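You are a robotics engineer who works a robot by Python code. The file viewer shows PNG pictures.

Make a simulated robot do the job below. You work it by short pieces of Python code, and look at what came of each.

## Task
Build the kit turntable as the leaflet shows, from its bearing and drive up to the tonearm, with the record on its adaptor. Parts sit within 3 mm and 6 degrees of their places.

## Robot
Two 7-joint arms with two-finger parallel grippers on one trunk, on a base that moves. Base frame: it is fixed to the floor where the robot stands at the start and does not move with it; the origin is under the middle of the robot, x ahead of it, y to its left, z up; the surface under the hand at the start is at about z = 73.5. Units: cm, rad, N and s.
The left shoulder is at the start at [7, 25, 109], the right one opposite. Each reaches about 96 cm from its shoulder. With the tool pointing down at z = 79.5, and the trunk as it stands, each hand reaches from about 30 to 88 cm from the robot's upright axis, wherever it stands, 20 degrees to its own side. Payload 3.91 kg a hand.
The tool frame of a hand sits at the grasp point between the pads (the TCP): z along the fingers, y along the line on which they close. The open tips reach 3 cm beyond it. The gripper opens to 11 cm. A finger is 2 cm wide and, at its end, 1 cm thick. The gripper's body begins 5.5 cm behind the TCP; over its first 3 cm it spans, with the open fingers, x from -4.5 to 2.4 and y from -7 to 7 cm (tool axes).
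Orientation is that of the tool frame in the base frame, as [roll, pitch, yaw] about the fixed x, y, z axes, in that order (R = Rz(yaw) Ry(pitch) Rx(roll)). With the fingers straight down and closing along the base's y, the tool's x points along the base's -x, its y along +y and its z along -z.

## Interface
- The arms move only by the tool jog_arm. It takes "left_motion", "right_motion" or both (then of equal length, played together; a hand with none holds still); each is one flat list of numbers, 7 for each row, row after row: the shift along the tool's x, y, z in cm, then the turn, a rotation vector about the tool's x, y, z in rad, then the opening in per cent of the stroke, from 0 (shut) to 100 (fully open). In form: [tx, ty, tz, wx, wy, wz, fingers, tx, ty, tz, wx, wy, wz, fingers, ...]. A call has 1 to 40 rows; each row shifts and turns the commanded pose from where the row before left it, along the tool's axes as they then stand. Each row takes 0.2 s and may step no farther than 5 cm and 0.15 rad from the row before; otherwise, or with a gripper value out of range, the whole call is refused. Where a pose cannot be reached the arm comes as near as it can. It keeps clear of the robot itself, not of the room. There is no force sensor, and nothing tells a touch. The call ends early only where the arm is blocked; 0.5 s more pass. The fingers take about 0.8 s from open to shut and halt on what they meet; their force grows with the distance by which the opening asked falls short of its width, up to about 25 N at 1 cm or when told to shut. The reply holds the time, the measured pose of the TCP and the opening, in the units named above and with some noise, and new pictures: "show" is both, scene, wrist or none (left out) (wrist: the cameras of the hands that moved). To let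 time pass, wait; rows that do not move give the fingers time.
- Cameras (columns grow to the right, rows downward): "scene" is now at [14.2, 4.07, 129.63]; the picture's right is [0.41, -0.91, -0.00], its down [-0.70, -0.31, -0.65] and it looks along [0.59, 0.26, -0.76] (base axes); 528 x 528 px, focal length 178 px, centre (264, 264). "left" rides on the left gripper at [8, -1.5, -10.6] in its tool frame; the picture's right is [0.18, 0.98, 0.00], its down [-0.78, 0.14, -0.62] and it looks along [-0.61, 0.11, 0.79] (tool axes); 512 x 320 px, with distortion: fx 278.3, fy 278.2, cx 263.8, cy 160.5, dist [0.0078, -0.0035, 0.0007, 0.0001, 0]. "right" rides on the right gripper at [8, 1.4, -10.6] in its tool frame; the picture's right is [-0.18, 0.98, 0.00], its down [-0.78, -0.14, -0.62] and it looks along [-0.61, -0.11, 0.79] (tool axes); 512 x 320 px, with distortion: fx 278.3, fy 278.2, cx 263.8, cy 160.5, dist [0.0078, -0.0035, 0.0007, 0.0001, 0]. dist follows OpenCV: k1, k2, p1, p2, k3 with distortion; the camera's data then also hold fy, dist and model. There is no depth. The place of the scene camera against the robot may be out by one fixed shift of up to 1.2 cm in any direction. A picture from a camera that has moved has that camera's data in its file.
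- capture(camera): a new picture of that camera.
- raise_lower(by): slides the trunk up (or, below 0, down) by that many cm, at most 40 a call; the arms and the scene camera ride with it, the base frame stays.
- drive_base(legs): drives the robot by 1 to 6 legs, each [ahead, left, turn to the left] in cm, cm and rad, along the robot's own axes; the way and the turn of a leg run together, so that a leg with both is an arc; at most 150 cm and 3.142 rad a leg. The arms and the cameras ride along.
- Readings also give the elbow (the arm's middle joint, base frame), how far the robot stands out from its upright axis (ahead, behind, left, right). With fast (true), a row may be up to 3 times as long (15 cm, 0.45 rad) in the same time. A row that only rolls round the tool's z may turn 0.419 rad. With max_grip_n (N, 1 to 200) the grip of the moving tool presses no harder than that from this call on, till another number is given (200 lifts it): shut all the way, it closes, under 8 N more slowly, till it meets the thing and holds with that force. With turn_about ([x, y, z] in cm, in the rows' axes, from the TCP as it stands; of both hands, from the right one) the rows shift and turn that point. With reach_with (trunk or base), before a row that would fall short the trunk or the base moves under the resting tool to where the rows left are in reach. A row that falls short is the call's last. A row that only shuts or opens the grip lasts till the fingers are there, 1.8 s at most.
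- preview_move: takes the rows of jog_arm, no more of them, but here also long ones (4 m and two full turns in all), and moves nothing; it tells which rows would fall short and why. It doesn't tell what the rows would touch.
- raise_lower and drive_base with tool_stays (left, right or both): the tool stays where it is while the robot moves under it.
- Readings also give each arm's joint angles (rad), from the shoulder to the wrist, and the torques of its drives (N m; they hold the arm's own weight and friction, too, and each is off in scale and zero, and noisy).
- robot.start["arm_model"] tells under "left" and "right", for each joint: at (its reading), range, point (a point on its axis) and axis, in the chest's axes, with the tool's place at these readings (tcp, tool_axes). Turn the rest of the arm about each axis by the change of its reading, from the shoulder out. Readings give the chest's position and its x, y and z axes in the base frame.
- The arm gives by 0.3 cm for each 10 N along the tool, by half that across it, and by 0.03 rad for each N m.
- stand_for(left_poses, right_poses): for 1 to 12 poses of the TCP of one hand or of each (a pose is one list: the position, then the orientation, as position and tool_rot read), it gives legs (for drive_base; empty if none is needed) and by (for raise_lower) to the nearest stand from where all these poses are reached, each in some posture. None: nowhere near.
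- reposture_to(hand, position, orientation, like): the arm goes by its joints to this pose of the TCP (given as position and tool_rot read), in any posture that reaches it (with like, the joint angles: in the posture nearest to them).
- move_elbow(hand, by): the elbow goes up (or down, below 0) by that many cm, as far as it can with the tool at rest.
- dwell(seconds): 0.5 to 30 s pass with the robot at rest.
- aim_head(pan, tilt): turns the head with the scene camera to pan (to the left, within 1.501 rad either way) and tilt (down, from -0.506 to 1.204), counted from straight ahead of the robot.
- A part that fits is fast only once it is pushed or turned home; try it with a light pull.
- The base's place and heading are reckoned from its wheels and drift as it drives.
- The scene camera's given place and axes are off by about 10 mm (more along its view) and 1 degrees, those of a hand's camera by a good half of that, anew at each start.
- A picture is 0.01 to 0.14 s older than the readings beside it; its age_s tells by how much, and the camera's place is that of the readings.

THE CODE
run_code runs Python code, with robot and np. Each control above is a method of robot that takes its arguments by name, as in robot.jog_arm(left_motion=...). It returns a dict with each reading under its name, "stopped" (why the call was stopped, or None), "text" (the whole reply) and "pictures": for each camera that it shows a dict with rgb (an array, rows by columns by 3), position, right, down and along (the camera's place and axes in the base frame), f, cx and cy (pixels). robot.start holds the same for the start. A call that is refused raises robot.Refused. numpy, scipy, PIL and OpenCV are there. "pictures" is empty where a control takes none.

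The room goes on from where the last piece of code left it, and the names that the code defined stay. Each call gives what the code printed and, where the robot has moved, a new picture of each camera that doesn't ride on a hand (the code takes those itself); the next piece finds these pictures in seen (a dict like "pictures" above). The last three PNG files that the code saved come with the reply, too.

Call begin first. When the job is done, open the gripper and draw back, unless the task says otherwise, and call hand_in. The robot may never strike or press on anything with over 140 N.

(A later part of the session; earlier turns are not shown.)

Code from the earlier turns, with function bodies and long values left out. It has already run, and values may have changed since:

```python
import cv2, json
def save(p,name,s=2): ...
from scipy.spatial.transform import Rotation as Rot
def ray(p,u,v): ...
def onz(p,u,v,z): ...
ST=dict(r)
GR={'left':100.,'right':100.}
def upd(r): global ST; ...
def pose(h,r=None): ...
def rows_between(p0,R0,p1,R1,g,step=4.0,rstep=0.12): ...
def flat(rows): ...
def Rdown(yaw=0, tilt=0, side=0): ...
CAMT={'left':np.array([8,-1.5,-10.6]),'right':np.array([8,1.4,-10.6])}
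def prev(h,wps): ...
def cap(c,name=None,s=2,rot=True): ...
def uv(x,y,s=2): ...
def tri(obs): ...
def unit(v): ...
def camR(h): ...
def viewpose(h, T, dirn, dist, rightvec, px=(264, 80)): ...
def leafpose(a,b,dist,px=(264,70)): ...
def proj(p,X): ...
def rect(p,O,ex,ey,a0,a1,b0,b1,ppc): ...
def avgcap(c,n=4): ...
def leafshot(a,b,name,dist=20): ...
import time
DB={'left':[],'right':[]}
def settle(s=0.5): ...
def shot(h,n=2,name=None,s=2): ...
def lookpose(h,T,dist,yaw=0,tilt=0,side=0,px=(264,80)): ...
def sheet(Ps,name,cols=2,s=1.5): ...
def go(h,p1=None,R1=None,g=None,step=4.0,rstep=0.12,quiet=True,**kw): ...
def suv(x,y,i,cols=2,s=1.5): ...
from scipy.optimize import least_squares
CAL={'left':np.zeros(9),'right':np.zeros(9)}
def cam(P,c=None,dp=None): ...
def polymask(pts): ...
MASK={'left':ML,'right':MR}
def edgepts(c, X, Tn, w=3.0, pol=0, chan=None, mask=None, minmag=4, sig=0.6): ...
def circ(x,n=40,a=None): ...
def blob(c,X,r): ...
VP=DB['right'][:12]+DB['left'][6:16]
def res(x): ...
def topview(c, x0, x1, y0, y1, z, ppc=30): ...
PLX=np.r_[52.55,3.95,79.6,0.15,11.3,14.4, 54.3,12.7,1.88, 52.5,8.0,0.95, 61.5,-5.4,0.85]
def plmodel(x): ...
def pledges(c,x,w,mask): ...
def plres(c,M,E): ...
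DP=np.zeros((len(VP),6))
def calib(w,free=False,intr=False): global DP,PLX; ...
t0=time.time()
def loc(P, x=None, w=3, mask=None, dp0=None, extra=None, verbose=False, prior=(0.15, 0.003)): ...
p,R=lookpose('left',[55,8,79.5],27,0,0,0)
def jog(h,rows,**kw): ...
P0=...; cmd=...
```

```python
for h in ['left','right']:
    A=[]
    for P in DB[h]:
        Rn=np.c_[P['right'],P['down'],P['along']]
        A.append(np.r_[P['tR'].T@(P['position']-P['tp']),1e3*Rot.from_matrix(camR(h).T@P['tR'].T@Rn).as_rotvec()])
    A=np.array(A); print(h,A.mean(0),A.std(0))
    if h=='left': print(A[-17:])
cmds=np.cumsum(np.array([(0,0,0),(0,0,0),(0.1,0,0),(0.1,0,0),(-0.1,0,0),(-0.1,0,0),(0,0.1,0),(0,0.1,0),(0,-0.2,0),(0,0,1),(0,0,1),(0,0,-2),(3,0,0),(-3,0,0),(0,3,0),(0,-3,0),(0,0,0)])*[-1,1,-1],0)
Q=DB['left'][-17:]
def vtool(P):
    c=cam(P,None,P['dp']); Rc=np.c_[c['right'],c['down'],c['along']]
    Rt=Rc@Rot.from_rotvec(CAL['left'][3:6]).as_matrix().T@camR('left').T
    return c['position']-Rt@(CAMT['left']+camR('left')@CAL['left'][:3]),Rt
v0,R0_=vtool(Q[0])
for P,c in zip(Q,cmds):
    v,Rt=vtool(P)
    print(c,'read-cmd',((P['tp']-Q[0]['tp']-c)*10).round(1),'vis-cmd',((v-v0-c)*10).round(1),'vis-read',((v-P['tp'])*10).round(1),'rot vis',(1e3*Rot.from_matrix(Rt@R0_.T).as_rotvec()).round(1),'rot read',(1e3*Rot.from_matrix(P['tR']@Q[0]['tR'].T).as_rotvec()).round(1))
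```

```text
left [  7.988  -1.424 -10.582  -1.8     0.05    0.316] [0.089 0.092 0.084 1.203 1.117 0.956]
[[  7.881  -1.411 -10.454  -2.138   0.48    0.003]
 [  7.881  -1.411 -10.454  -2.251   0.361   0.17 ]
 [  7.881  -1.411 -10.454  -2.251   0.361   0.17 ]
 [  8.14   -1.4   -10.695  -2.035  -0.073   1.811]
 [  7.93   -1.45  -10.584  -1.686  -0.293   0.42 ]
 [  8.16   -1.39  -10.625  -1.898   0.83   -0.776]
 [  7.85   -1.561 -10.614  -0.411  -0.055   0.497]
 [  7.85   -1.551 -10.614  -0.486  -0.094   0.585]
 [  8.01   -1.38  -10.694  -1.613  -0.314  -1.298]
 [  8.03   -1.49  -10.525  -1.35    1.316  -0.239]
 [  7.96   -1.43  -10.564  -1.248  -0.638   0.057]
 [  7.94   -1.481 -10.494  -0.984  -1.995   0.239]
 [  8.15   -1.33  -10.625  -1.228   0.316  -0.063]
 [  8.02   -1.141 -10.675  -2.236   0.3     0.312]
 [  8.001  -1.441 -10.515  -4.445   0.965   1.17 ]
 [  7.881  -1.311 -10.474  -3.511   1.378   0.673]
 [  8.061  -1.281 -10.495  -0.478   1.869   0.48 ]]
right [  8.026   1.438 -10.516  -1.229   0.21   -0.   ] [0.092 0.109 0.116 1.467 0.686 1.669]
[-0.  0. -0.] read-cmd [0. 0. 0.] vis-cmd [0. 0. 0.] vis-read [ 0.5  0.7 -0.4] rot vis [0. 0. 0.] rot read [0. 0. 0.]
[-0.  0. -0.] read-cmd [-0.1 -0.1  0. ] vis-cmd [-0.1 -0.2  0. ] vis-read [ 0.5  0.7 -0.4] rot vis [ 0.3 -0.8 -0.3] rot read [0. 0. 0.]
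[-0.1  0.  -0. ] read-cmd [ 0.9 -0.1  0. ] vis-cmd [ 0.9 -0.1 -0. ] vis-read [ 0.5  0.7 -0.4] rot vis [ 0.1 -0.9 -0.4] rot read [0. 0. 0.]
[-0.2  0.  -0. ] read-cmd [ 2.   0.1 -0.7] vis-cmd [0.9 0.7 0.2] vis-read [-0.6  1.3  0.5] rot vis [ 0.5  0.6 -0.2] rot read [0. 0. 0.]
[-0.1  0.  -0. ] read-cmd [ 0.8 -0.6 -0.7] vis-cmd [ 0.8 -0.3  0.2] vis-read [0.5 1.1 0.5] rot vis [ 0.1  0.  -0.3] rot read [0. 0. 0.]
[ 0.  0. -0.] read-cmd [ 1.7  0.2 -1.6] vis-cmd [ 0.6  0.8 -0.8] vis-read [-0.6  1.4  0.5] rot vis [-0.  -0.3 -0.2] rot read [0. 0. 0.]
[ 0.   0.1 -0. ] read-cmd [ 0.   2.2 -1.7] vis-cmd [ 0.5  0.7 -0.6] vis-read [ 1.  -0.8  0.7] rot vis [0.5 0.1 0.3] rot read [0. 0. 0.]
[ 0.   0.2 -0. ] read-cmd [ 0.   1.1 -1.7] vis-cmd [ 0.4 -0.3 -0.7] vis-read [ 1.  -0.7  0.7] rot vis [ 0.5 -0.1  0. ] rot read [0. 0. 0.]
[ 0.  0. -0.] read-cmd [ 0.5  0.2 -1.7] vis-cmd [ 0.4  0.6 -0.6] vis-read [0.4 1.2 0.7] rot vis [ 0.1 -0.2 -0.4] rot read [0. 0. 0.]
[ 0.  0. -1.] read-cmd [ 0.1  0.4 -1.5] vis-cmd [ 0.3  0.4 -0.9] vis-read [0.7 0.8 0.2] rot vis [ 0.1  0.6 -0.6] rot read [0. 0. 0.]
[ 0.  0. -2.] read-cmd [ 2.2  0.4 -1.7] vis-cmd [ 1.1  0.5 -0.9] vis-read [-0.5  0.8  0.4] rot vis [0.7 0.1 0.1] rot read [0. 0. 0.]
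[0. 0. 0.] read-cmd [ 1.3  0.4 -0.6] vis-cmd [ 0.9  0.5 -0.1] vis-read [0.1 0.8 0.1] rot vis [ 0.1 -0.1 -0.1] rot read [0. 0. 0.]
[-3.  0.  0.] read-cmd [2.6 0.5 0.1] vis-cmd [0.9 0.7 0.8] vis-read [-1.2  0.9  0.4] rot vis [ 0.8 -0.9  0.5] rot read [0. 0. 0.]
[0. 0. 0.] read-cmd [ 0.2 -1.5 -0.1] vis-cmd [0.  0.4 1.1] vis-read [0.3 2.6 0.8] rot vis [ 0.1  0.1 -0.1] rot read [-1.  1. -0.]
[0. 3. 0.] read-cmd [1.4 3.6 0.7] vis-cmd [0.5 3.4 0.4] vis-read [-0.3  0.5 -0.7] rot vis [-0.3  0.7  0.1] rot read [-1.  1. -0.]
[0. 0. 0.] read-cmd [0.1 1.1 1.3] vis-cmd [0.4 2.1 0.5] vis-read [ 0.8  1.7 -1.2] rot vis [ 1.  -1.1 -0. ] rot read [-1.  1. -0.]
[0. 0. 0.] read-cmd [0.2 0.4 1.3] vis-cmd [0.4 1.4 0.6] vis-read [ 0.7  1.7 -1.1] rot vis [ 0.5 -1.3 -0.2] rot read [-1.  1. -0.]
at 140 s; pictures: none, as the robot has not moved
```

```python
NOM={'left':np.array([8.0,-1.45,-10.56]),'right':np.array([8.0,1.45,-10.56])}
def fixP(P):
    if 'tp0' not in P:
        P['tp0']=P['tp'].copy(); P['tp']=0.5*(P['tp0']+P['position']-P['tR']@NOM[P['h']])
for h in DB:
    for P in DB[h]: fixP(P); P.pop('dp',None)
HE={h:np.r_[NOM[h]+camR(h)@CAL[h][:3],CAL[h][3:6],0,0,0] for h in DB}
CR={h:camR(h) for h in DB}
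def tpose(P,dp=None):
    dp=P.get('dp') if dp is None else dp
    if dp is None: return P['tp'],P['tR']
    return P['tp']+dp[:3],Rot.from_rotvec(dp[3:6]).as_matrix()@P['tR']
def cam(P,c=None,dp=None):
    h=P['h']; c=HE[h] if c is None else c
    tp,tR=tpose(P,dp)
    R=tR@CR[h]@Rot.from_rotvec(c[3:6]).as_matrix(); C=tp+tR@c[:3]
    return dict(rgb=P['rgb'],position=C,right=R[:,0],down=R[:,1],along=R[:,2],f=P['f']*(1+c[6]),fy=P['fy']*(1+c[6]),cx=P['cx']+c[7],cy=P['cy']+c[8],dist=P['dist'],h=h)
def shot(h,n=2,name=None,s=2,wait=0.5):
    if wait: settle(wait)
    P=avgcap(h,n); P['tp'],P['tR']=pose(h); P['open']=ST[h+'_opening']; P['h']=h; P['base']=tuple(ST['robot x, y, heading'])
    P['q']=np.array(ST[h+'_joint angles']); fixP(P)
    DB[h].append(P); P['id']=len(DB[h])-1
    if name: save(np.ascontiguousarray(P['rgb'][::-1,::-1]),name+'.png',s)
    return P
VP=DB['right'][:12]+DB['left'][6:16]+[DB['left'][i] for i in (16,19,21,26,28,30)]
DP=np.zeros((len(VP),6))
from scipy.sparse import lil_matrix
def calib(w,intr=False):
    global PLX,DP
    EE=[pledges(cam(P,None,DP[i]),PLX,w,MASK[P['h']]) for i,P in enumerate(VP)]
    def res(x):
        cs={'left':x[:9],'right':x[9:18]}; M=plmodel(x[18:33]); dp=x[33:].reshape(-1,6)
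        r=[plres(cam(P,cs[P['h']],dp[i]),M,EE[i]) for i,P in enumerate(VP)]
        r=np.concatenate(r); r=np.sign(r)*np.sqrt(2*0.04*(np.sqrt(1+r*r/0.04)-1))
        sg=np.r_[[1.5]*3,[0.02]*3,(0.01,2,2) if intr else (1e-5,1e-3,1e-3)]
        pr=np.r_[(x[:9]-np.r_[NOM['left'],np.zeros(6)])/sg,(x[9:18]-np.r_[NOM['right'],np.zeros(6)])/sg,(dp/np.r_[[0.05]*3,[0.0005]*3]).ravel()]*0.25
        return np.r_[r,pr]
    o=least_squares(res,np.r_[HE['left'],HE['right'],PLX,DP.ravel()],x_scale='jac',max_nfev=12)
    HE['left']=o.x[:9].copy();HE['right']=o.x[9:18].copy();PLX=o.x[18:33].copy(); DP=o.x[33:].reshape(-1,6)
    M=plmodel(PLX); sc=np.array([1,1,1,1e3,1e3,1e3,1e3,1,1])
    sd=0.25*np.sqrt(np.diag(np.linalg.inv(o.jac.T@o.jac)))
    print('L',HE['left']*sc,'+-',sd[:9]*sc);print('R',HE['right']*sc,'+-',sd[9:18]*sc);print(PLX)
    print([round(float(np.median(np.abs(plres(cam(P,None,DP[i]),M,EE[i])))),2) for i,P in enumerate(VP)],DP.std(0)*[10,10,10,1e3,1e3,1e3])
calib(3.5);calib(2.5);calib(2.5,True)
print((DP*[10,10,10,1e3,1e3,1e3]).round(1))
```

```text
L [  8.893  -1.87  -11.334  -3.009  -1.345   0.319   0.     -0.     -0.   ] +- [0.043 0.023 0.104 0.326 0.724 0.849 0.01  0.001 0.001]
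R [  8.382   1.369 -11.554   3.385   3.333  -4.528   0.     -0.     -0.   ] +- [0.045 0.022 0.108 0.351 0.703 0.871 0.01  0.001 0.001]
[52.757  3.951 79.584  0.178 11.239 14.247 54.232 12.7    1.844 52.533  7.985  0.924 61.713 -5.15   0.811]
[0.06, 0.05, 0.07, 0.07, 0.06, 0.06, 0.11, 0.1, 0.09, 0.09, 0.08, 0.1, 0.08, 0.06, 0.11, 0.06, 0.09, 0.06, 0.08, 0.08, 0.09, 0.1, 0.06, 0.05, 0.07, 0.05, 0.07, 0.05] [0.442 0.399 0.454 0.278 0.207 0.534]
L [  8.892  -1.882 -11.332  -3.104  -0.858   0.03    0.     -0.     -0.   ] +- [0.043 0.022 0.104 0.321 0.712 0.832 0.01  0.001 0.001]
R [  8.379   1.361 -11.554   3.492   3.638  -4.851   0.     -0.     -0.   ] +- [0.045 0.022 0.108 0.349 0.691 0.856 0.01  0.001 0.001]
[52.759  3.951 79.585  0.178 11.237 14.245 54.23  12.699  1.847 52.534  7.982  0.928 61.72  -5.149  0.818]
[0.04, 0.05, 0.07, 0.06, 0.07, 0.07, 0.09, 0.1, 0.08, 0.07, 0.07, 0.09, 0.07, 0.06, 0.1, 0.06, 0.07, 0.05, 0.08, 0.06, 0.06, 0.08, 0.06, 0.05, 0.06, 0.05, 0.06, 0.05] [0.44  0.403 0.453 0.29  0.21  0.534]
L [  8.865  -1.883 -11.291   0.926  -1.832   0.085  -3.028  -0.364  -1.334] +- [0.049 0.023 0.109 1.109 0.756 0.838 1.364 0.131 0.332]
R [  8.382   1.347 -11.578   5.006   3.202  -4.861  -1.377  -0.257  -0.474] +- [0.049 0.023 0.11  1.316 0.731 0.862 1.55  0.127 0.377]
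[52.754  3.942 79.589  0.178 11.264 14.278 54.228 12.714  1.851 52.527  7.986  0.931 61.735 -5.177  0.82 ]
[0.05, 0.05, 0.07, 0.06, 0.07, 0.07, 0.09, 0.08, 0.08, 0.07, 0.07, 0.09, 0.07, 0.06, 0.1, 0.05, 0.07, 0.06, 0.08, 0.06, 0.05, 0.07, 0.06, 0.05, 0.05, 0.05, 0.06, 0.06] [0.441 0.406 0.442 0.31  0.212 0.509]
[[-0.9  0.3 -0.  -0.1  0.4  0.4]
 [ 0.4  0.1  0.2  0.3  0.  -0.6]
 [ 0.2  0.3  0.  -0.2 -0.4  1.2]
 [ 0.1  0.  -0.2  0.1 -0.3 -0.7]
 [ 0.7 -0.5  0.1 -0.1 -0.1 -0. ]
 [ 0.3 -0.7 -0.4  0.1 -0.  -0.4]
 [ 0.1  1.1  0.1  0.2 -0.2  0. ]
 [ 0.2 -0.4  0.  -0.3  0.  -1. ]
 [ 0.6 -0.2 -1.3  0.2 -0.5  0.4]
 [ 0.6  0.1  1.1  0.2 -0.1  0. ]
 [ 0.2 -0.5  0.4  0.1 -0.   0. ]
 [ 0.4 -0.2  0.2 -0.6 -0.2  0.7]
 [-0.2  0.2  0.8 -0.1 -0.2  0.3]
 [-0.1 -0.6 -0.7  0.2  0.2 -0.5]
 [-0.7 -0.  -0.3  0.3  0.4 -0.5]
 [-0.7 -0.5  0.  -0.4  0.2  0.6]
 [ 0.6  0.4 -0.1  1.  -0.2 -0.8]
 [-0.5  0.5 -0.3  0.2  0.  -0.3]
 [-0.   0.2 -0.2 -0.4  0.2 -0.6]
 [-0.4  0.1  0.2  0.1  0.2  0.1]
 [-0.2  0.8  0.1  0.3  0.   0.4]
 [ 0.3 -0.  -0.4  0.2 -0.4  0.7]
 [-0.  -0.3  0.2 -0.3 -0.1  0.1]
 [ 0.1  0.3 -0.1 -0.1  0.  -0. ]
 [ 0.3  0.2  0.2 -0.2 -0.2  0. ]
 [-0.7 -0.   0.5 -0.1 -0.1  0.1]
 [-0.2 -0.3  0.1 -0.2 -0.3  0.2]
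 [-0.2 -0.2 -0.4 -0.1 -0.1  0.2]]
at 140 s; pictures: none, as the robot has not moved
```

```python
def grip(h,g,**kw):
    GR[h]=float(g); r=jog(h,[[0,0,0,0,0,0,g]],**kw); return ST[h+'_opening']
def tcam(P):
    h=P['h']; c=HE[h]; R=CR[h]@Rot.from_rotvec(c[3:6]).as_matrix()
    return dict(rgb=P['rgb'],position=c[:3].copy(),right=R[:,0],down=R[:,1],along=R[:,2],f=P['f']*(1+c[6]),fy=P['fy']*(1+c[6]),cx=P['cx']+c[7],cy=P['cy']+c[8],dist=P['dist'],h=h)
def crop(c,u,v,hw,hh=None,s=8,lines=(),pts=(),gain=1.0):
    # upright crop around raw pixel (u,v), with 3D polylines drawn
    hh=hh or hw
    M=np.array([[-1/s,0,u+hw],[0,-1/s,v+hh]])
    im=cv2.warpAffine(c['rgb'],M,(int(2*hw*s),int(2*hh*s)),flags=cv2.INTER_CUBIC|cv2.WARP_INVERSE_MAP)
    if gain!=1: im=(255*(im/255.)**(1/gain)).astype(np.uint8)
    f=lambda X:(np.array([u+hw,v+hh])-proj(c,X))*s
    cols=[(0,255,0),(255,0,255),(0,255,255),(255,255,0),(255,80,0),(80,80,255)]
    for i,L in enumerate(lines):
        cv2.polylines(im,[(f(L)*16).astype(np.int32)],False,cols[i%6],1,cv2.LINE_AA,4)
    for i,X in enumerate(pts):
        for q in f(X): cv2.circle(im,tuple((q*16).astype(int)),24,cols[i%6],-1,cv2.LINE_AA,4)
    return im
FG={}
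for g in (60,30,10,0):
    grip('left',g); grip('right',g)
    FG[g]=(shot('left',2),shot('right',2)); print(FG[g][0]['open'],FG[g][1]['open'])
def fingerlines(o):
    return [np.array([[-1,s*o/2,-3],[-1,s*o/2,3],[1,s*o/2,3],[1,s*o/2,-3]]) for s in (-1,1)]
rows=[]
for k in (0,1):
    ims=[]
    for g in (60,30,0):
        P=FG[g][k]; c=tcam(P); u,v=proj(c,[0,0,1])[0]; ims.append(crop(c,u,v,85,60,3.2,fingerlines(P['open']),gain=1.5))
    rows.append(np.hstack(ims))
save(np.vstack(rows),'a.png',1)
```

```text
6.63 6.62
3.34 3.31
1.13 1.11
0.0 0.0
at 150 s; pictures: scene, a.png
```

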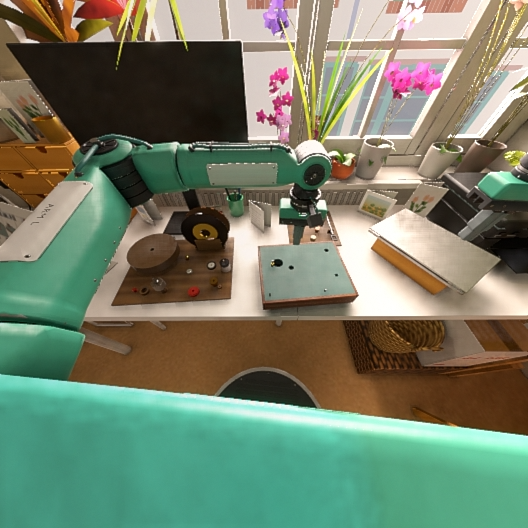

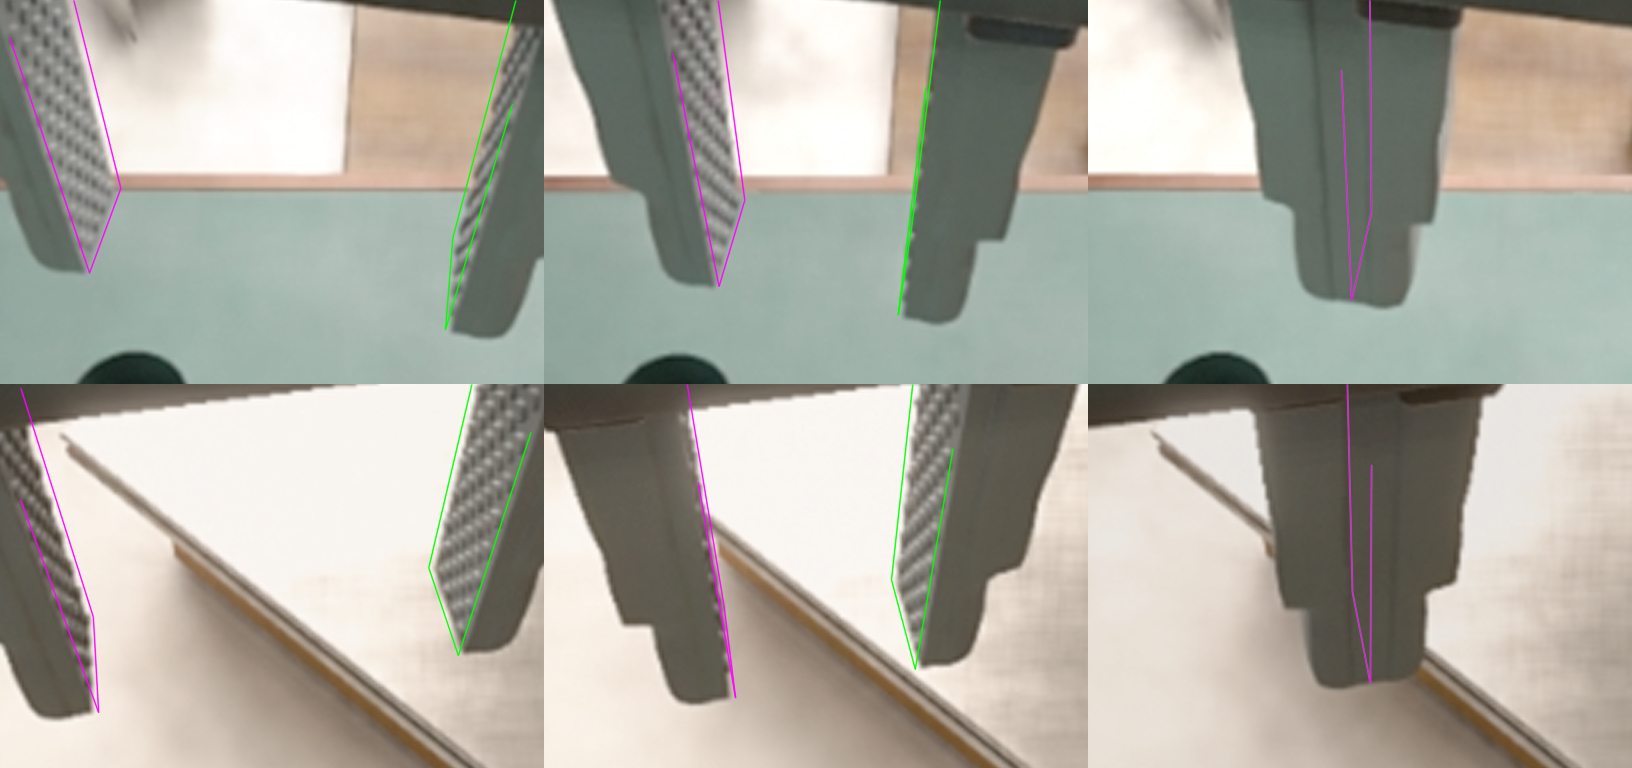

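```python
D=DB['left']
pts=dict(pad=[(376,166),(1168,183),(354,499),(1103,510),(358,837),(1150,825)],idler=[(471,143),(1272,227),(408,431),(1108,427),(440,801),(1249,796)],
 adaptor=[(420,282),(1121,303),(460,557),(1220,504),(445,921),(1192,949)],bush=[(524,239),None,(501,470),(1208,417),(525,850),(1297,912)],
 pulley=[(354,97),(1196,113),(287,456),(1013,511),(314,789),(1122,745)],cap=[(127,243),None,None,None,None,(912,912)],
 motortip=[None,(1362,286),(473,378),(1143,353),None,(1348,803)],spindle=[(243,222),(1012,148),(319,619),(1178,622),(249,867),(1014,929)],platter=[None,(1108,11),(114,503),None,(155,766),None],
 corner=[None,None,(592,497),(1272,405),(645,926),None])
A0={}
for n,q in pts.items():
    X,e=tri([(cam(D[i]),*suv(*a,i)) for i,a in enumerate(q) if a]); A0[n]=X; print(n,X,e)
grip('left',100);grip('right',100)
go('left',[50,20,98],Rdown(0,0))
# low side view from the right side of the left board (fingers toward +y)
p,R=lookpose('left',[50,42,76],26,1.3,0.75); print(p)
prev('left',[([50,25,96],Rdown(1.3,0)),(p,R)])
p,R=lookpose('left',[50,42,76],26,-0.3,0.8); print(p)
prev('left',[([48,40,96],Rdown(-0.3,0)),(p,R)])
p,R=lookpose('right',[50,42,76],28,1.1,0.75); print(p)
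prev('right',[([48,10,98],Rdown(1.1,0.3)),(p,R)])
```

```text
pad [51.046 45.486 75.033] [0.081 0.046 0.123 0.072 0.066 0.112]
idler [54.637 37.981 74.939] [0.038 0.072 0.103 0.06  0.029 0.046]
adaptor [42.868 41.083 75.309] [0.062 0.049 0.1   0.05  0.016 0.03 ]
bush [46.51  34.497 76.854] [0.084 0.162 0.103 0.033 0.053]
pulley [57.284 48.705 75.351] [0.045 0.038 0.082 0.026 0.012 0.066]
cap [41.718 62.023 75.026] [0.034 0.034]
motortip [53.888 32.15  79.461] [0.187 0.157 0.098 0.037]
spindle [42.587 51.878 81.754] [0.072 0.178 0.093 0.087 0.139 0.041]
platter [57.318 61.115 78.783] [0.116 0.093 0.065]
corner [41.812 27.849 73.861] [0.042 0.063 0.04 ]
[47.459 31.996 84.901]
every row is in reach
[39.661 44.96  84.374]
left hand would fall short: row 6, 7 (row 6: joint 4 at its end (1 is at the shoulder); short by 1.5 cm and 0.07 rad; the last pose is in reach with the trunk moved by 10.0 cm; with reach_with the robot looks for a place from which the rows are in reach)
[44.124 31.386 85.758]
right hand would fall short: row 8, 9 (row 8: the arm would meet the other arm; short by 5.4 cm and 0.087 rad; another posture of the arm reaches the last pose; with reach_with the robot looks for a place from which the rows are in reach)
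at 154 s; pictures: scene
```

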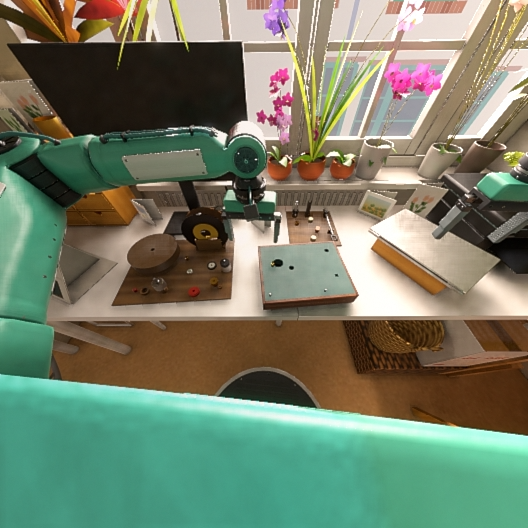

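```python
go('left',[52,45,104],Rdown(0,0)); go('left',[48,68,108],Rdown(0,0)); print(ST['left_elbow'])
for T,d,yaw,tilt in [([48,36,76],24,0.7,0.95),([47,52,76],26,0.6,0.95),([57,61,76],34,0.8,0.95)]:
    p,R=lookpose('right',T,d,yaw,tilt); print(p,p+R@HE['right'][:3],p+R@[0,0,3])
    prev('right',[([48,5,100],Rdown(0.3,0.2)),([40,25,92],Rdown(0.6,0.6)),(p,R)])
```

```text
[14.95, 77.51, 111.72]
[40.285 29.714 82.181] [28.485 21.536 82.098] [42.151 31.286 80.436]
every row is in reach
[37.025 45.53  82.668] [24.468 38.571 82.585] [39.039 46.908 80.923]
every row is in reach
[42.742 47.486 84.615] [31.817 38.171 84.531] [44.442 49.237 82.87 ]
every row is in reach
at 158 s; pictures: scene
```

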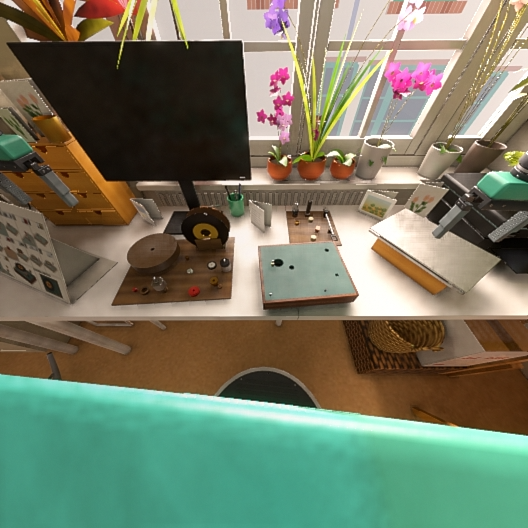

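```python
go('right',[48,5,100],Rdown(0.3,0.2)); go('right',[40,25,92],Rdown(0.6,0.6))
p,R=lookpose('right',[48,36,76],24,0.7,0.95); go('right',p,R); Pa=shot('right',3)
save(np.ascontiguousarray(Pa['rgb'][::-1,::-1][110:]),'a.png',3.2)
p,R=lookpose('right',[45,54,76],26,0.65,1.0); print(p); go('right',p+[0,0,3],R);go('right',p,R); Pb=shot('right',3)
save(np.ascontiguousarray(Pb['rgb'][::-1,::-1][110:]),'b.png',3.2); print(ST['right_elbow'])
```

```text
[35.107 46.847 82.066]
right at [35.04 46.89 83.03] err [-0.067  0.043  0.964] rot err 0.004 open 10.96 t 166.5
    ['t: 166.5', "right hand out of reach, approached as far as the arm can: row 1 (row 1: the arm would meet the robot's body; short by 1.1 cm and 0.0 rad)", "right joints allow a turn about the tool's z of: [4.363, -1.396]"] [1.302, -0.408, -1.864, 1.721, -2.854, 1.463, -1.477]
[41.55, 5.87, 99.11]
at 167 s; pictures: scene, a.png, b.png
```

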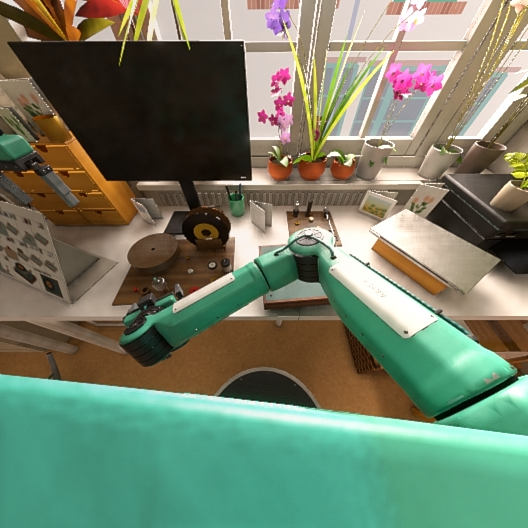

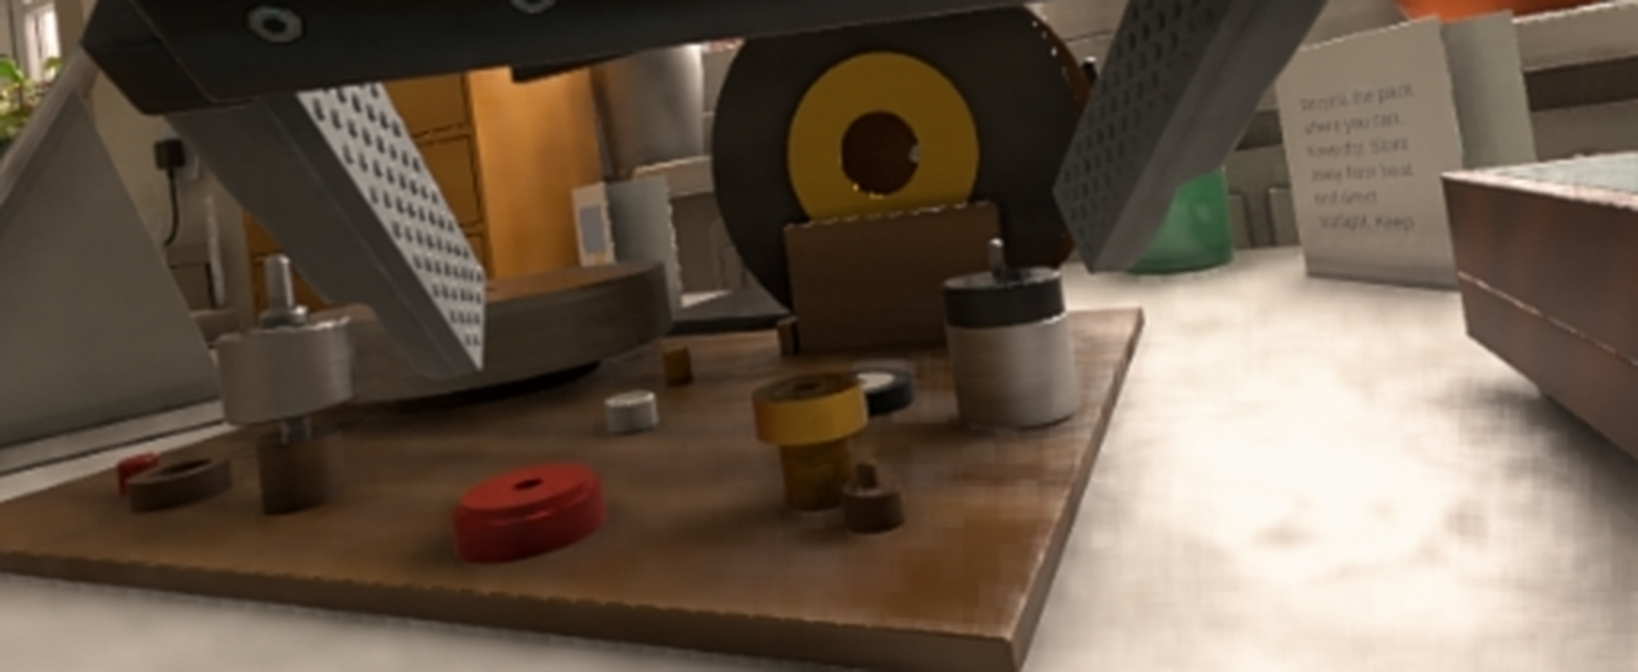

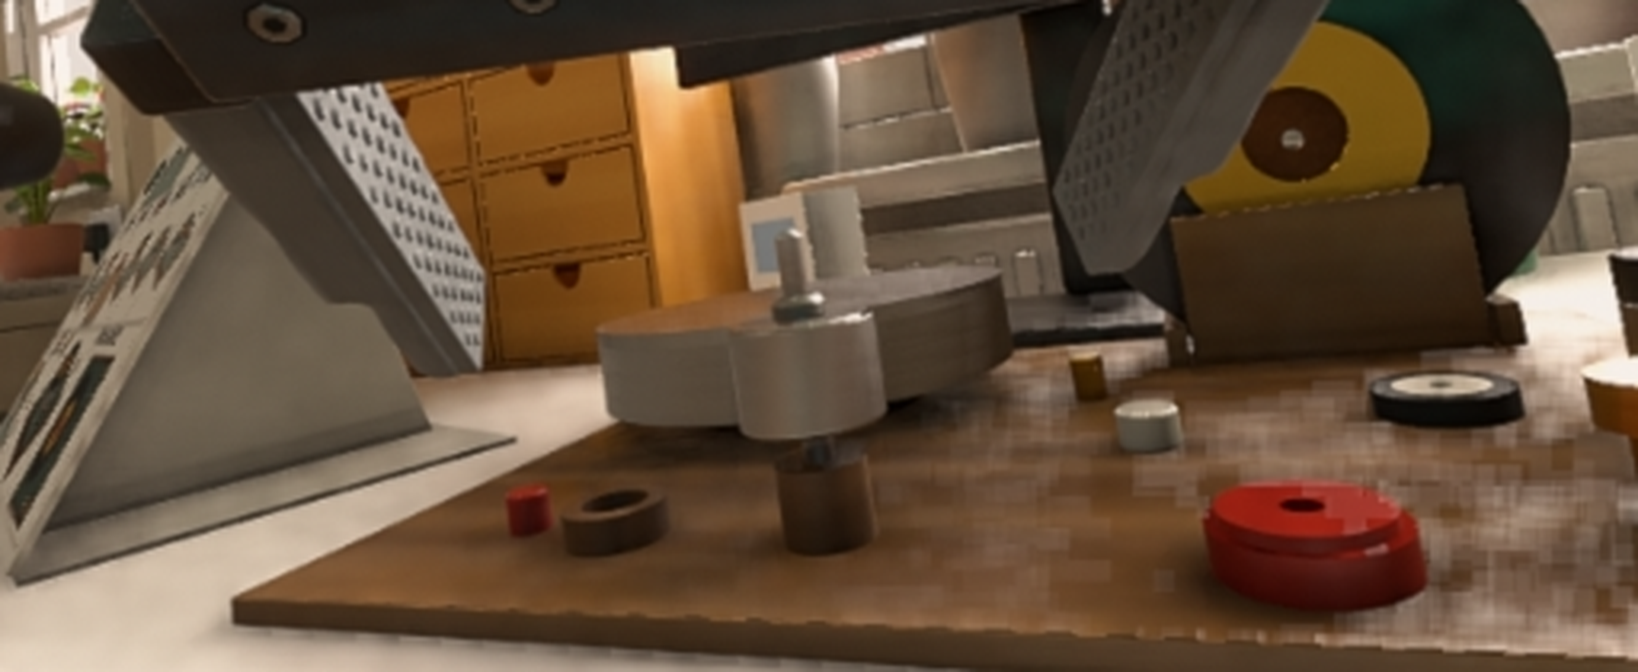

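```python
go('right',[38,30,93],Rdown(0.6,0.6)); go('right',[52,5,100],Rdown(0.2,0.1))
n0=len(DB['right'])
for T,d,yaw,tilt in [([80,-1,75],27,0,0.0),([80,-1,75],27,0.8,0.0),([80,-1,75],27,-0.7,0.0),([82,-1,76],26,0.1,0.55)]:
    p,R=lookpose('right',T,d,yaw,tilt); print(p)
    go('right',p,R); shot('right')
sheet(DB['right'][n0:],'a'); print(n0,ST['right_elbow'],ST['chest position'])
```

```text
[78.145 -0.643 89.476]
[78.451 -2.082 89.476]
right at [78.1  -1.79 89.44] err [-0.351  0.292 -0.036] rot err 0.350 open 10.96 t 176.0
    ['t: 176.0', 'right hand out of reach, approached as far as the arm can: row 5 (row 5: joint 7 at its end (1 is at the shoulder); short by 0.3 cm and 0.122 rad)', "right joints allow a turn about the tool's z of: [5.934, 0.0]"] [1.529, 0.279, -1.475, 0.876, -1.662, 1.604, -3.0]
[78.811  0.468 89.476]
[73.661 -1.543 86.77 ]
18 [41.32, -32.18, 106.13] [0.44, 13.51, 109.19]
at 182 s; pictures: scene, a.png
```

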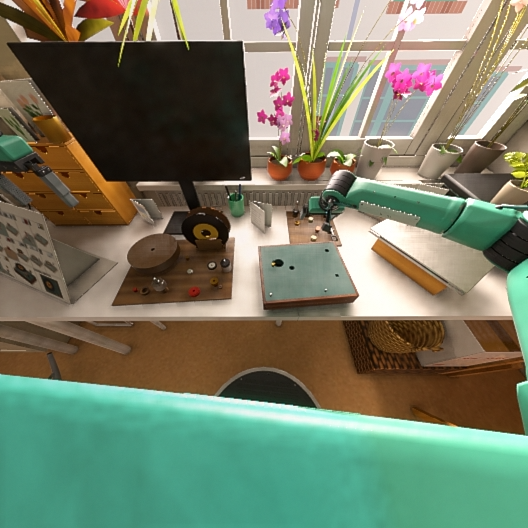

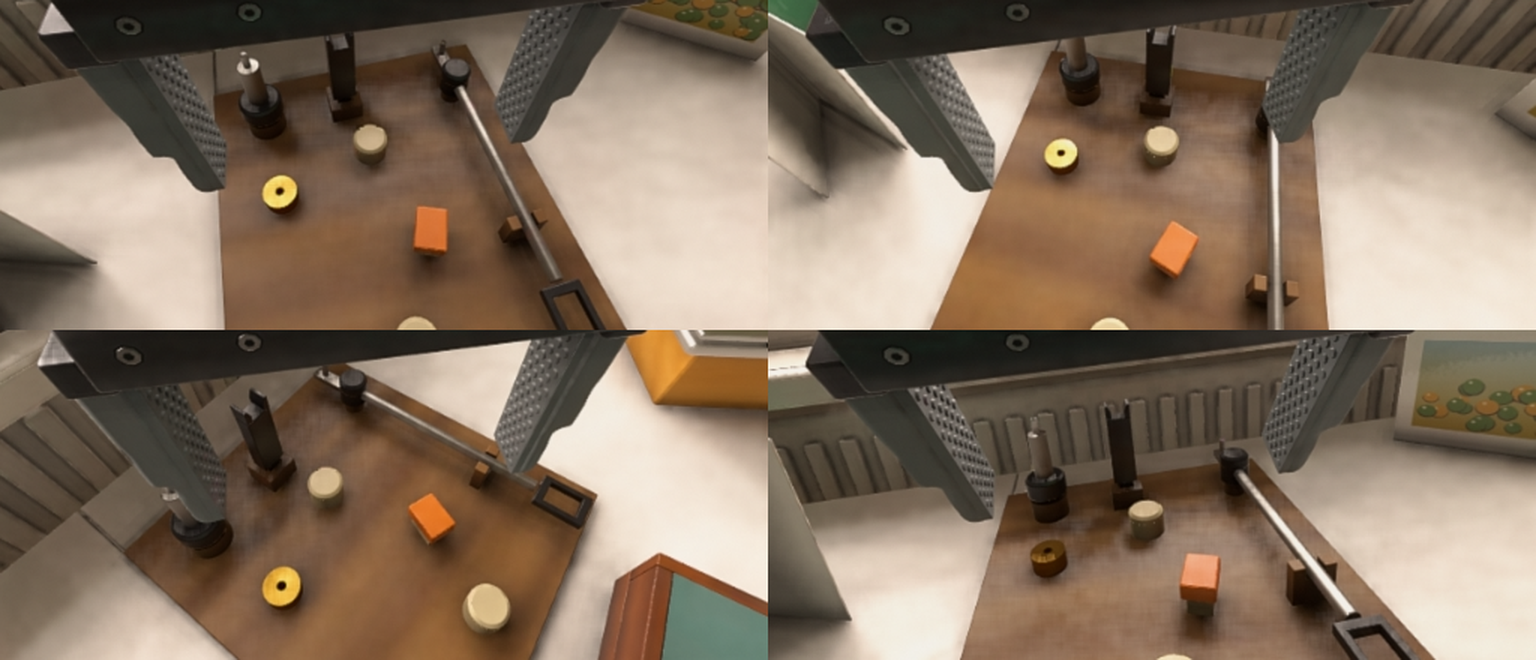

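```python
go('right',[60,-10,98],Rdown(0.1,0.1)); go('right',[50,-18,102],Rdown(0.3,0))
go('left',[50,45,100],Rdown(0,0))
n0=len(DB['left'])
for T,d,yaw,tilt in [([51,35,76],24,0,0),([51,35,76],24,-1.3,0.15),([51,35,76],24,1.2,0.2),([53,46,75],23,0,-0.1),([53,46,75],24,1.3,0.2),([47,43,75],24,-1.2,0)]:
    p,R=lookpose('left',T,d,yaw,tilt); print(p)
    go('left',p+[0,0,2],R);go('left',p,R); shot('left',3)
sheet(DB['left'][n0:],'a'); print(n0)
```

```text
[50.246 34.905 87.69 ]
[50.242 37.376 87.446]
[49.979 32.112 87.307]
[53.687 45.972 85.746]
[52.272 43.025 86.307]
[46.639 43.669 86.69 ]
37
at 213 s; pictures: scene, a.png
```

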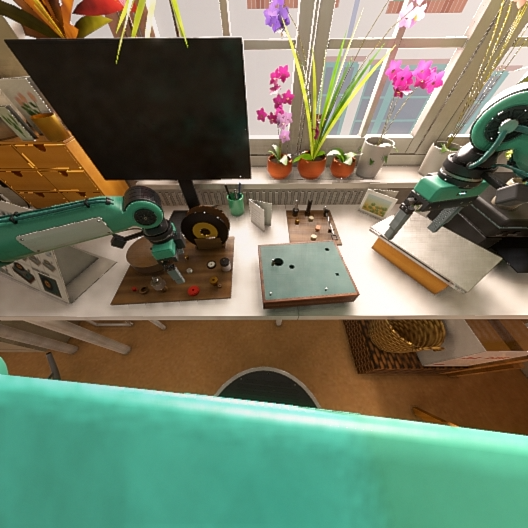

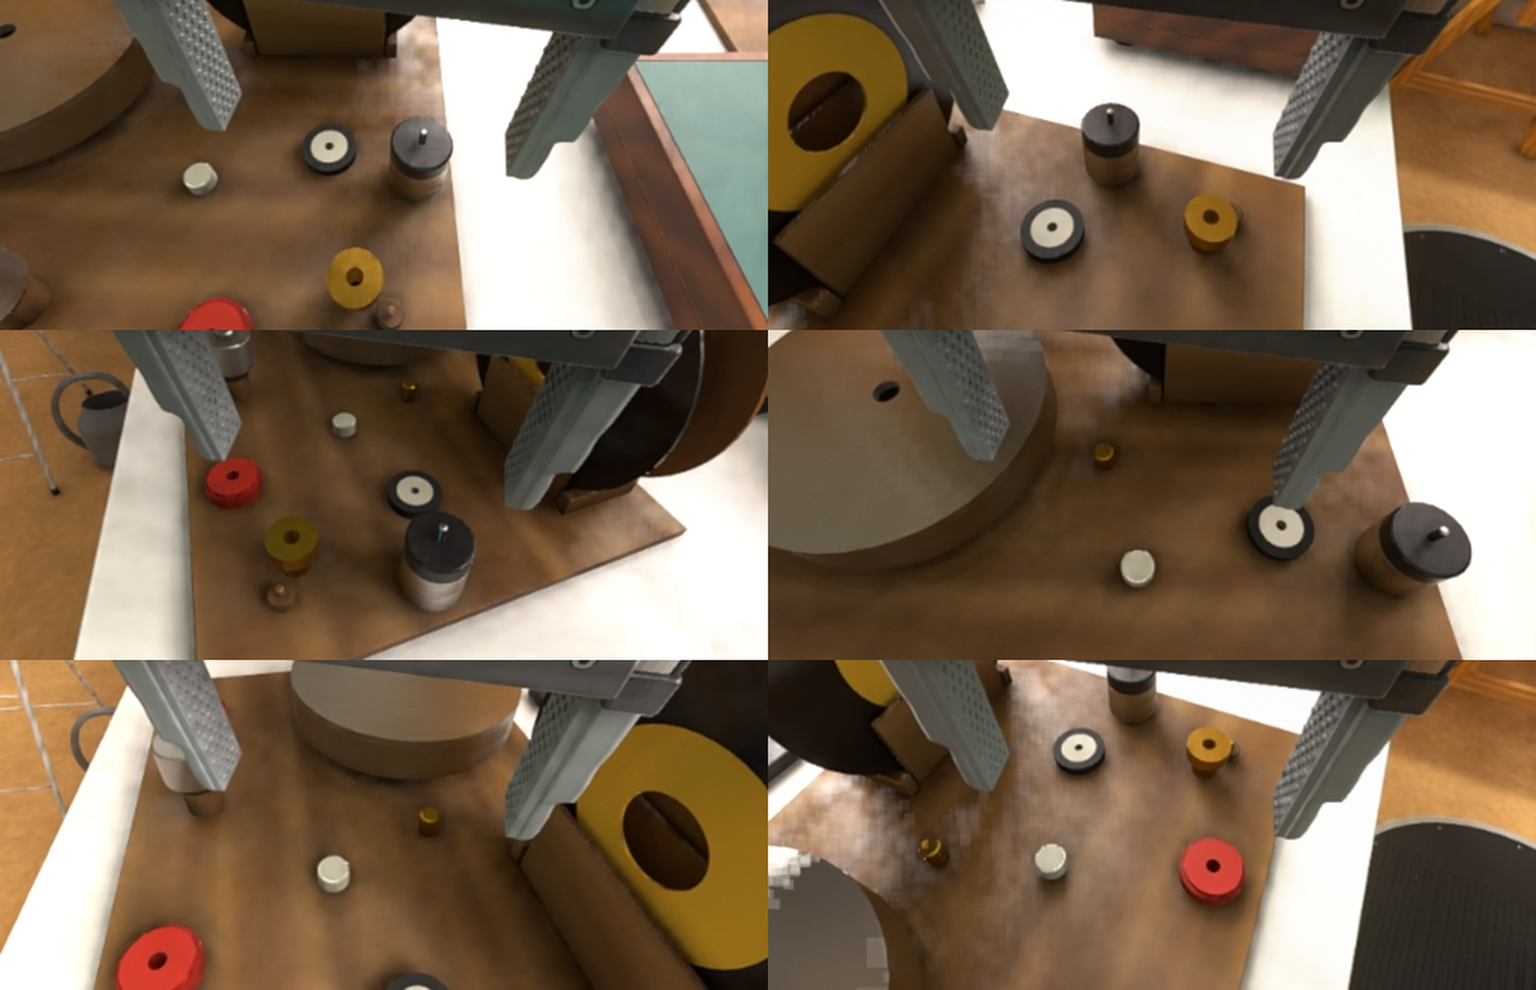

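```python
def occl_cyl(C,X,O,Ra,z0,z1,r,eps=0.04):
    c=Ra.T@(C-O); x=(X-O)@Ra; d=x-c; r=r-eps; z0+=eps; z1-=eps
    a=d[:,0]**2+d[:,1]**2+1e-12; b=c[0]*d[:,0]+c[1]*d[:,1]; cc=c[0]**2+c[1]**2-r*r
    disc=b*b-a*cc; s=np.sqrt(np.maximum(disc,0)); t0=(-b-s)/a; t1=(-b+s)/a
    dz=np.where(np.abs(d[:,2])<1e-9,1e-9,d[:,2]); ta=(z0-c[2])/dz; tb=(z1-c[2])/dz
    lo=np.maximum(np.maximum(t0,np.minimum(ta,tb)),0); hi=np.minimum(np.minimum(t1,np.maximum(ta,tb)),1)
    return (disc>0)&(hi>lo)
def occl_box(C,X,O,Ra,lo,hi):
    c=Ra.T@(C-O); d=(X-O)@Ra-c; d=np.where(np.abs(d)<1e-9,1e-9,d)
    ta=(np.array(lo)-c)/d; tb=(np.array(hi)-c)/d
    return np.minimum(np.maximum(ta,tb).min(1),1)>np.maximum(np.minimum(ta,tb).max(1),0)
def gripocc(tp,tR,o,m=0.12):
    L=[('b',tp,tR,[-4.5,-7.2,-12],[2.55,7.2,-5.4])]
    for s in(-1,1):
        for (z0,z1,th) in [(0.7,3,1.0),(-5.5,0.8,1.55)]:
            ys=sorted([s*(o/2-0.02),s*(o/2+th+m)]); L.append(('b',tp,tR,[-1-m,ys[0],z0],[1+m,ys[1],z1+m]))
    return L
def hidden(C,X,occ):
    h=np.zeros(len(X),bool)
    for o in occ: h|=occl_cyl(C,X,*o[1:]) if o[0]=='c' else occl_box(C,X,*o[1:])
    return h
I3=np.eye(3)
def solid_occ(O,Ra,S): return [('c',np.array(O,float),Ra,s[1],s[2],s[3]) for s in S if s[0] in('cyl','cyl_s','cyl_t','cyl_b','occ')]
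def solid_edges(C,O,Ra,S,n=28):
    # S: ('cyl',z0,z1,r) | ('cyl_s' sides only, 'cyl_t' sides+top, 'cyl_b' sides+bottom) | ('ring',z,r) | ('line',A,B)
    c=Ra.T@(C-O); a0=np.arctan2(c[1],c[0]); dist=np.hypot(c[0],c[1]); Xs=[];Ts=[]
    a=np.arange(n)*2*np.pi/n+a0
    for s in S:
        if s[0].startswith('cyl'):
            _,z0,z1,r=s
            for z in {'cyl':(z0,z1),'cyl_s':(),'cyl_t':(z1,),'cyl_b':(z0,)}[s[0]]:
                X,T=circ([0,0,z,r],a=a); Xs.append(X);Ts.append(T)
            da=np.arccos(min(r/dist,1)); zz=z0+(z1-z0)*np.linspace(0.15,0.85,7)
            for sg in(-1,1):
                Xs.append(np.c_[np.full(7,r*np.cos(a0+sg*da)),np.full(7,r*np.sin(a0+sg*da)),zz]);Ts.append(np.tile([0,0,sg],(7,1)))
        elif s[0]=='ring':
            X,T=circ([0,0,s[1],s[2]],a=a); Xs.append(X);Ts.append(T)
        elif s[0]=='line':
            A,B=np.array(s[1],float),np.array(s[2],float); k=s[3] if len(s)>3 else 7
            Xs.append(A+(B-A)*np.linspace(0.15,0.85,k)[:,None]);Ts.append(np.tile(unit(B-A),(k,1)))
    return O+np.vstack(Xs)@Ra.T,np.vstack(Ts)@Ra.T
def draw(c,objs,occ,center,half,size=400,gain=1.4):
    u,v=proj(c,center)[0]; hw=half*278/((np.array(center)-c['position'])@c['along']); pts=[]
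    occ=list(occ)
    for O,Ra,S in objs: occ+=solid_occ(O,Ra,S)
    for O,Ra,S in objs:
        X,T=solid_edges(c['position'],np.array(O,float),Ra,S); pts.append(X[~hidden(c['position'],X,occ)])
    im=crop(c,u,v,hw,hw,size/2/hw,pts=[q for q in pts if len(q)],gain=gain)
    return cv2.resize(im,(size,size))
def grid(ims,name,cols=4):
    ims=list(ims)
    while len(ims)%cols: ims.append(ims[0]*0)
    save(np.vstack([np.hstack(ims[i:i+cols]) for i in range(0,len(ims),cols)]),name+'.png',1)
MOD={
 'motor':(lambda d:[('cyl_b',0,d[2],d[0]),('cyl',d[2],d[1],d[0]),('cyl_s',d[1],d[1]+1.0,d[3])],[1.8,4.45,3.45,0.2],[53.9,32.15]),
 'pad':(lambda d:[('cyl',0,d[1],d[0])],[0.82,1.0],[51.05,45.5]),
 'idler':(lambda d:[('cyl',0,d[1],d[0]),('ring',d[1],d[2]),('ring',d[1],d[3])],[1.65,0.9,1.15,0.28],[54.64,37.98]),
 'bush':(lambda d:[('cyl_b',0,d[1],d[0]),('cyl',d[1],d[3],d[2]),('ring',d[3],d[4])],[0.875,1.85,1.4,2.9,0.45],[46.5,34.5]),
 'adaptor':(lambda d:[('cyl',0,d[1],d[0]),('cyl_t',d[1],d[3],d[2]),('ring',d[3],d[4])],[1.85,1.0,1.65,1.35,0.4],[42.87,41.08]),
 'pulley':(lambda d:[('cyl',0,d[1],d[0])],[0.5,1.4],[57.28,48.7]),
 'cap':(lambda d:[('cyl',0,d[1],d[0])],[0.55,1.1],[41.72,62.02]),
 'spindle':(lambda d:[('cyl_s',2.2,d[1],d[6]),('cyl',d[1],d[2],d[0]),('cyl_t',d[2],d[4],d[3]),('cyl_s',d[4],7.6,d[5])],[1.7,3.2,5.7,0.6,6.2,0.36,0.4],[42.59,51.88]),
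 'platter':(lambda d:[('cyl',d[1],d[2],d[0]),('ring',d[2],d[3])],[9.0,1.4,4.85,0.65],[57.32,61.1]),
}
DIM={k:np.array(v[1],float) for k,v in MOD.items()}; POS={k:np.array(v[2],float) for k,v in MOD.items()}; ZB=73.95
TV=DB['left'][:6]+DB['left'][37:43]+[Pa,Pb]
def obj(k): return (np.r_[POS[k],ZB],I3,MOD[k][0](DIM[k]))
def selfocc(P): return gripocc(*tpose(P),P['open'])
grid([draw(cam(P),[obj(k)],selfocc(P),np.r_[POS[k],ZB+hh/2],hh/2+1.5) for k,hh,P in [('motor',5,Pa),('pad',1,Pb),('idler',1,Pb),('bush',3,Pa),('adaptor',1.5,Pb),('pulley',1.4,Pb),('cap',1,Pb),('spindle',8,Pb),('platter',18,Pb),('platter',18,TV[4]),('motor',5,TV[8]),('spindle',8,TV[4])]],'a')
```

```text
at 213 s; pictures: a.png
```

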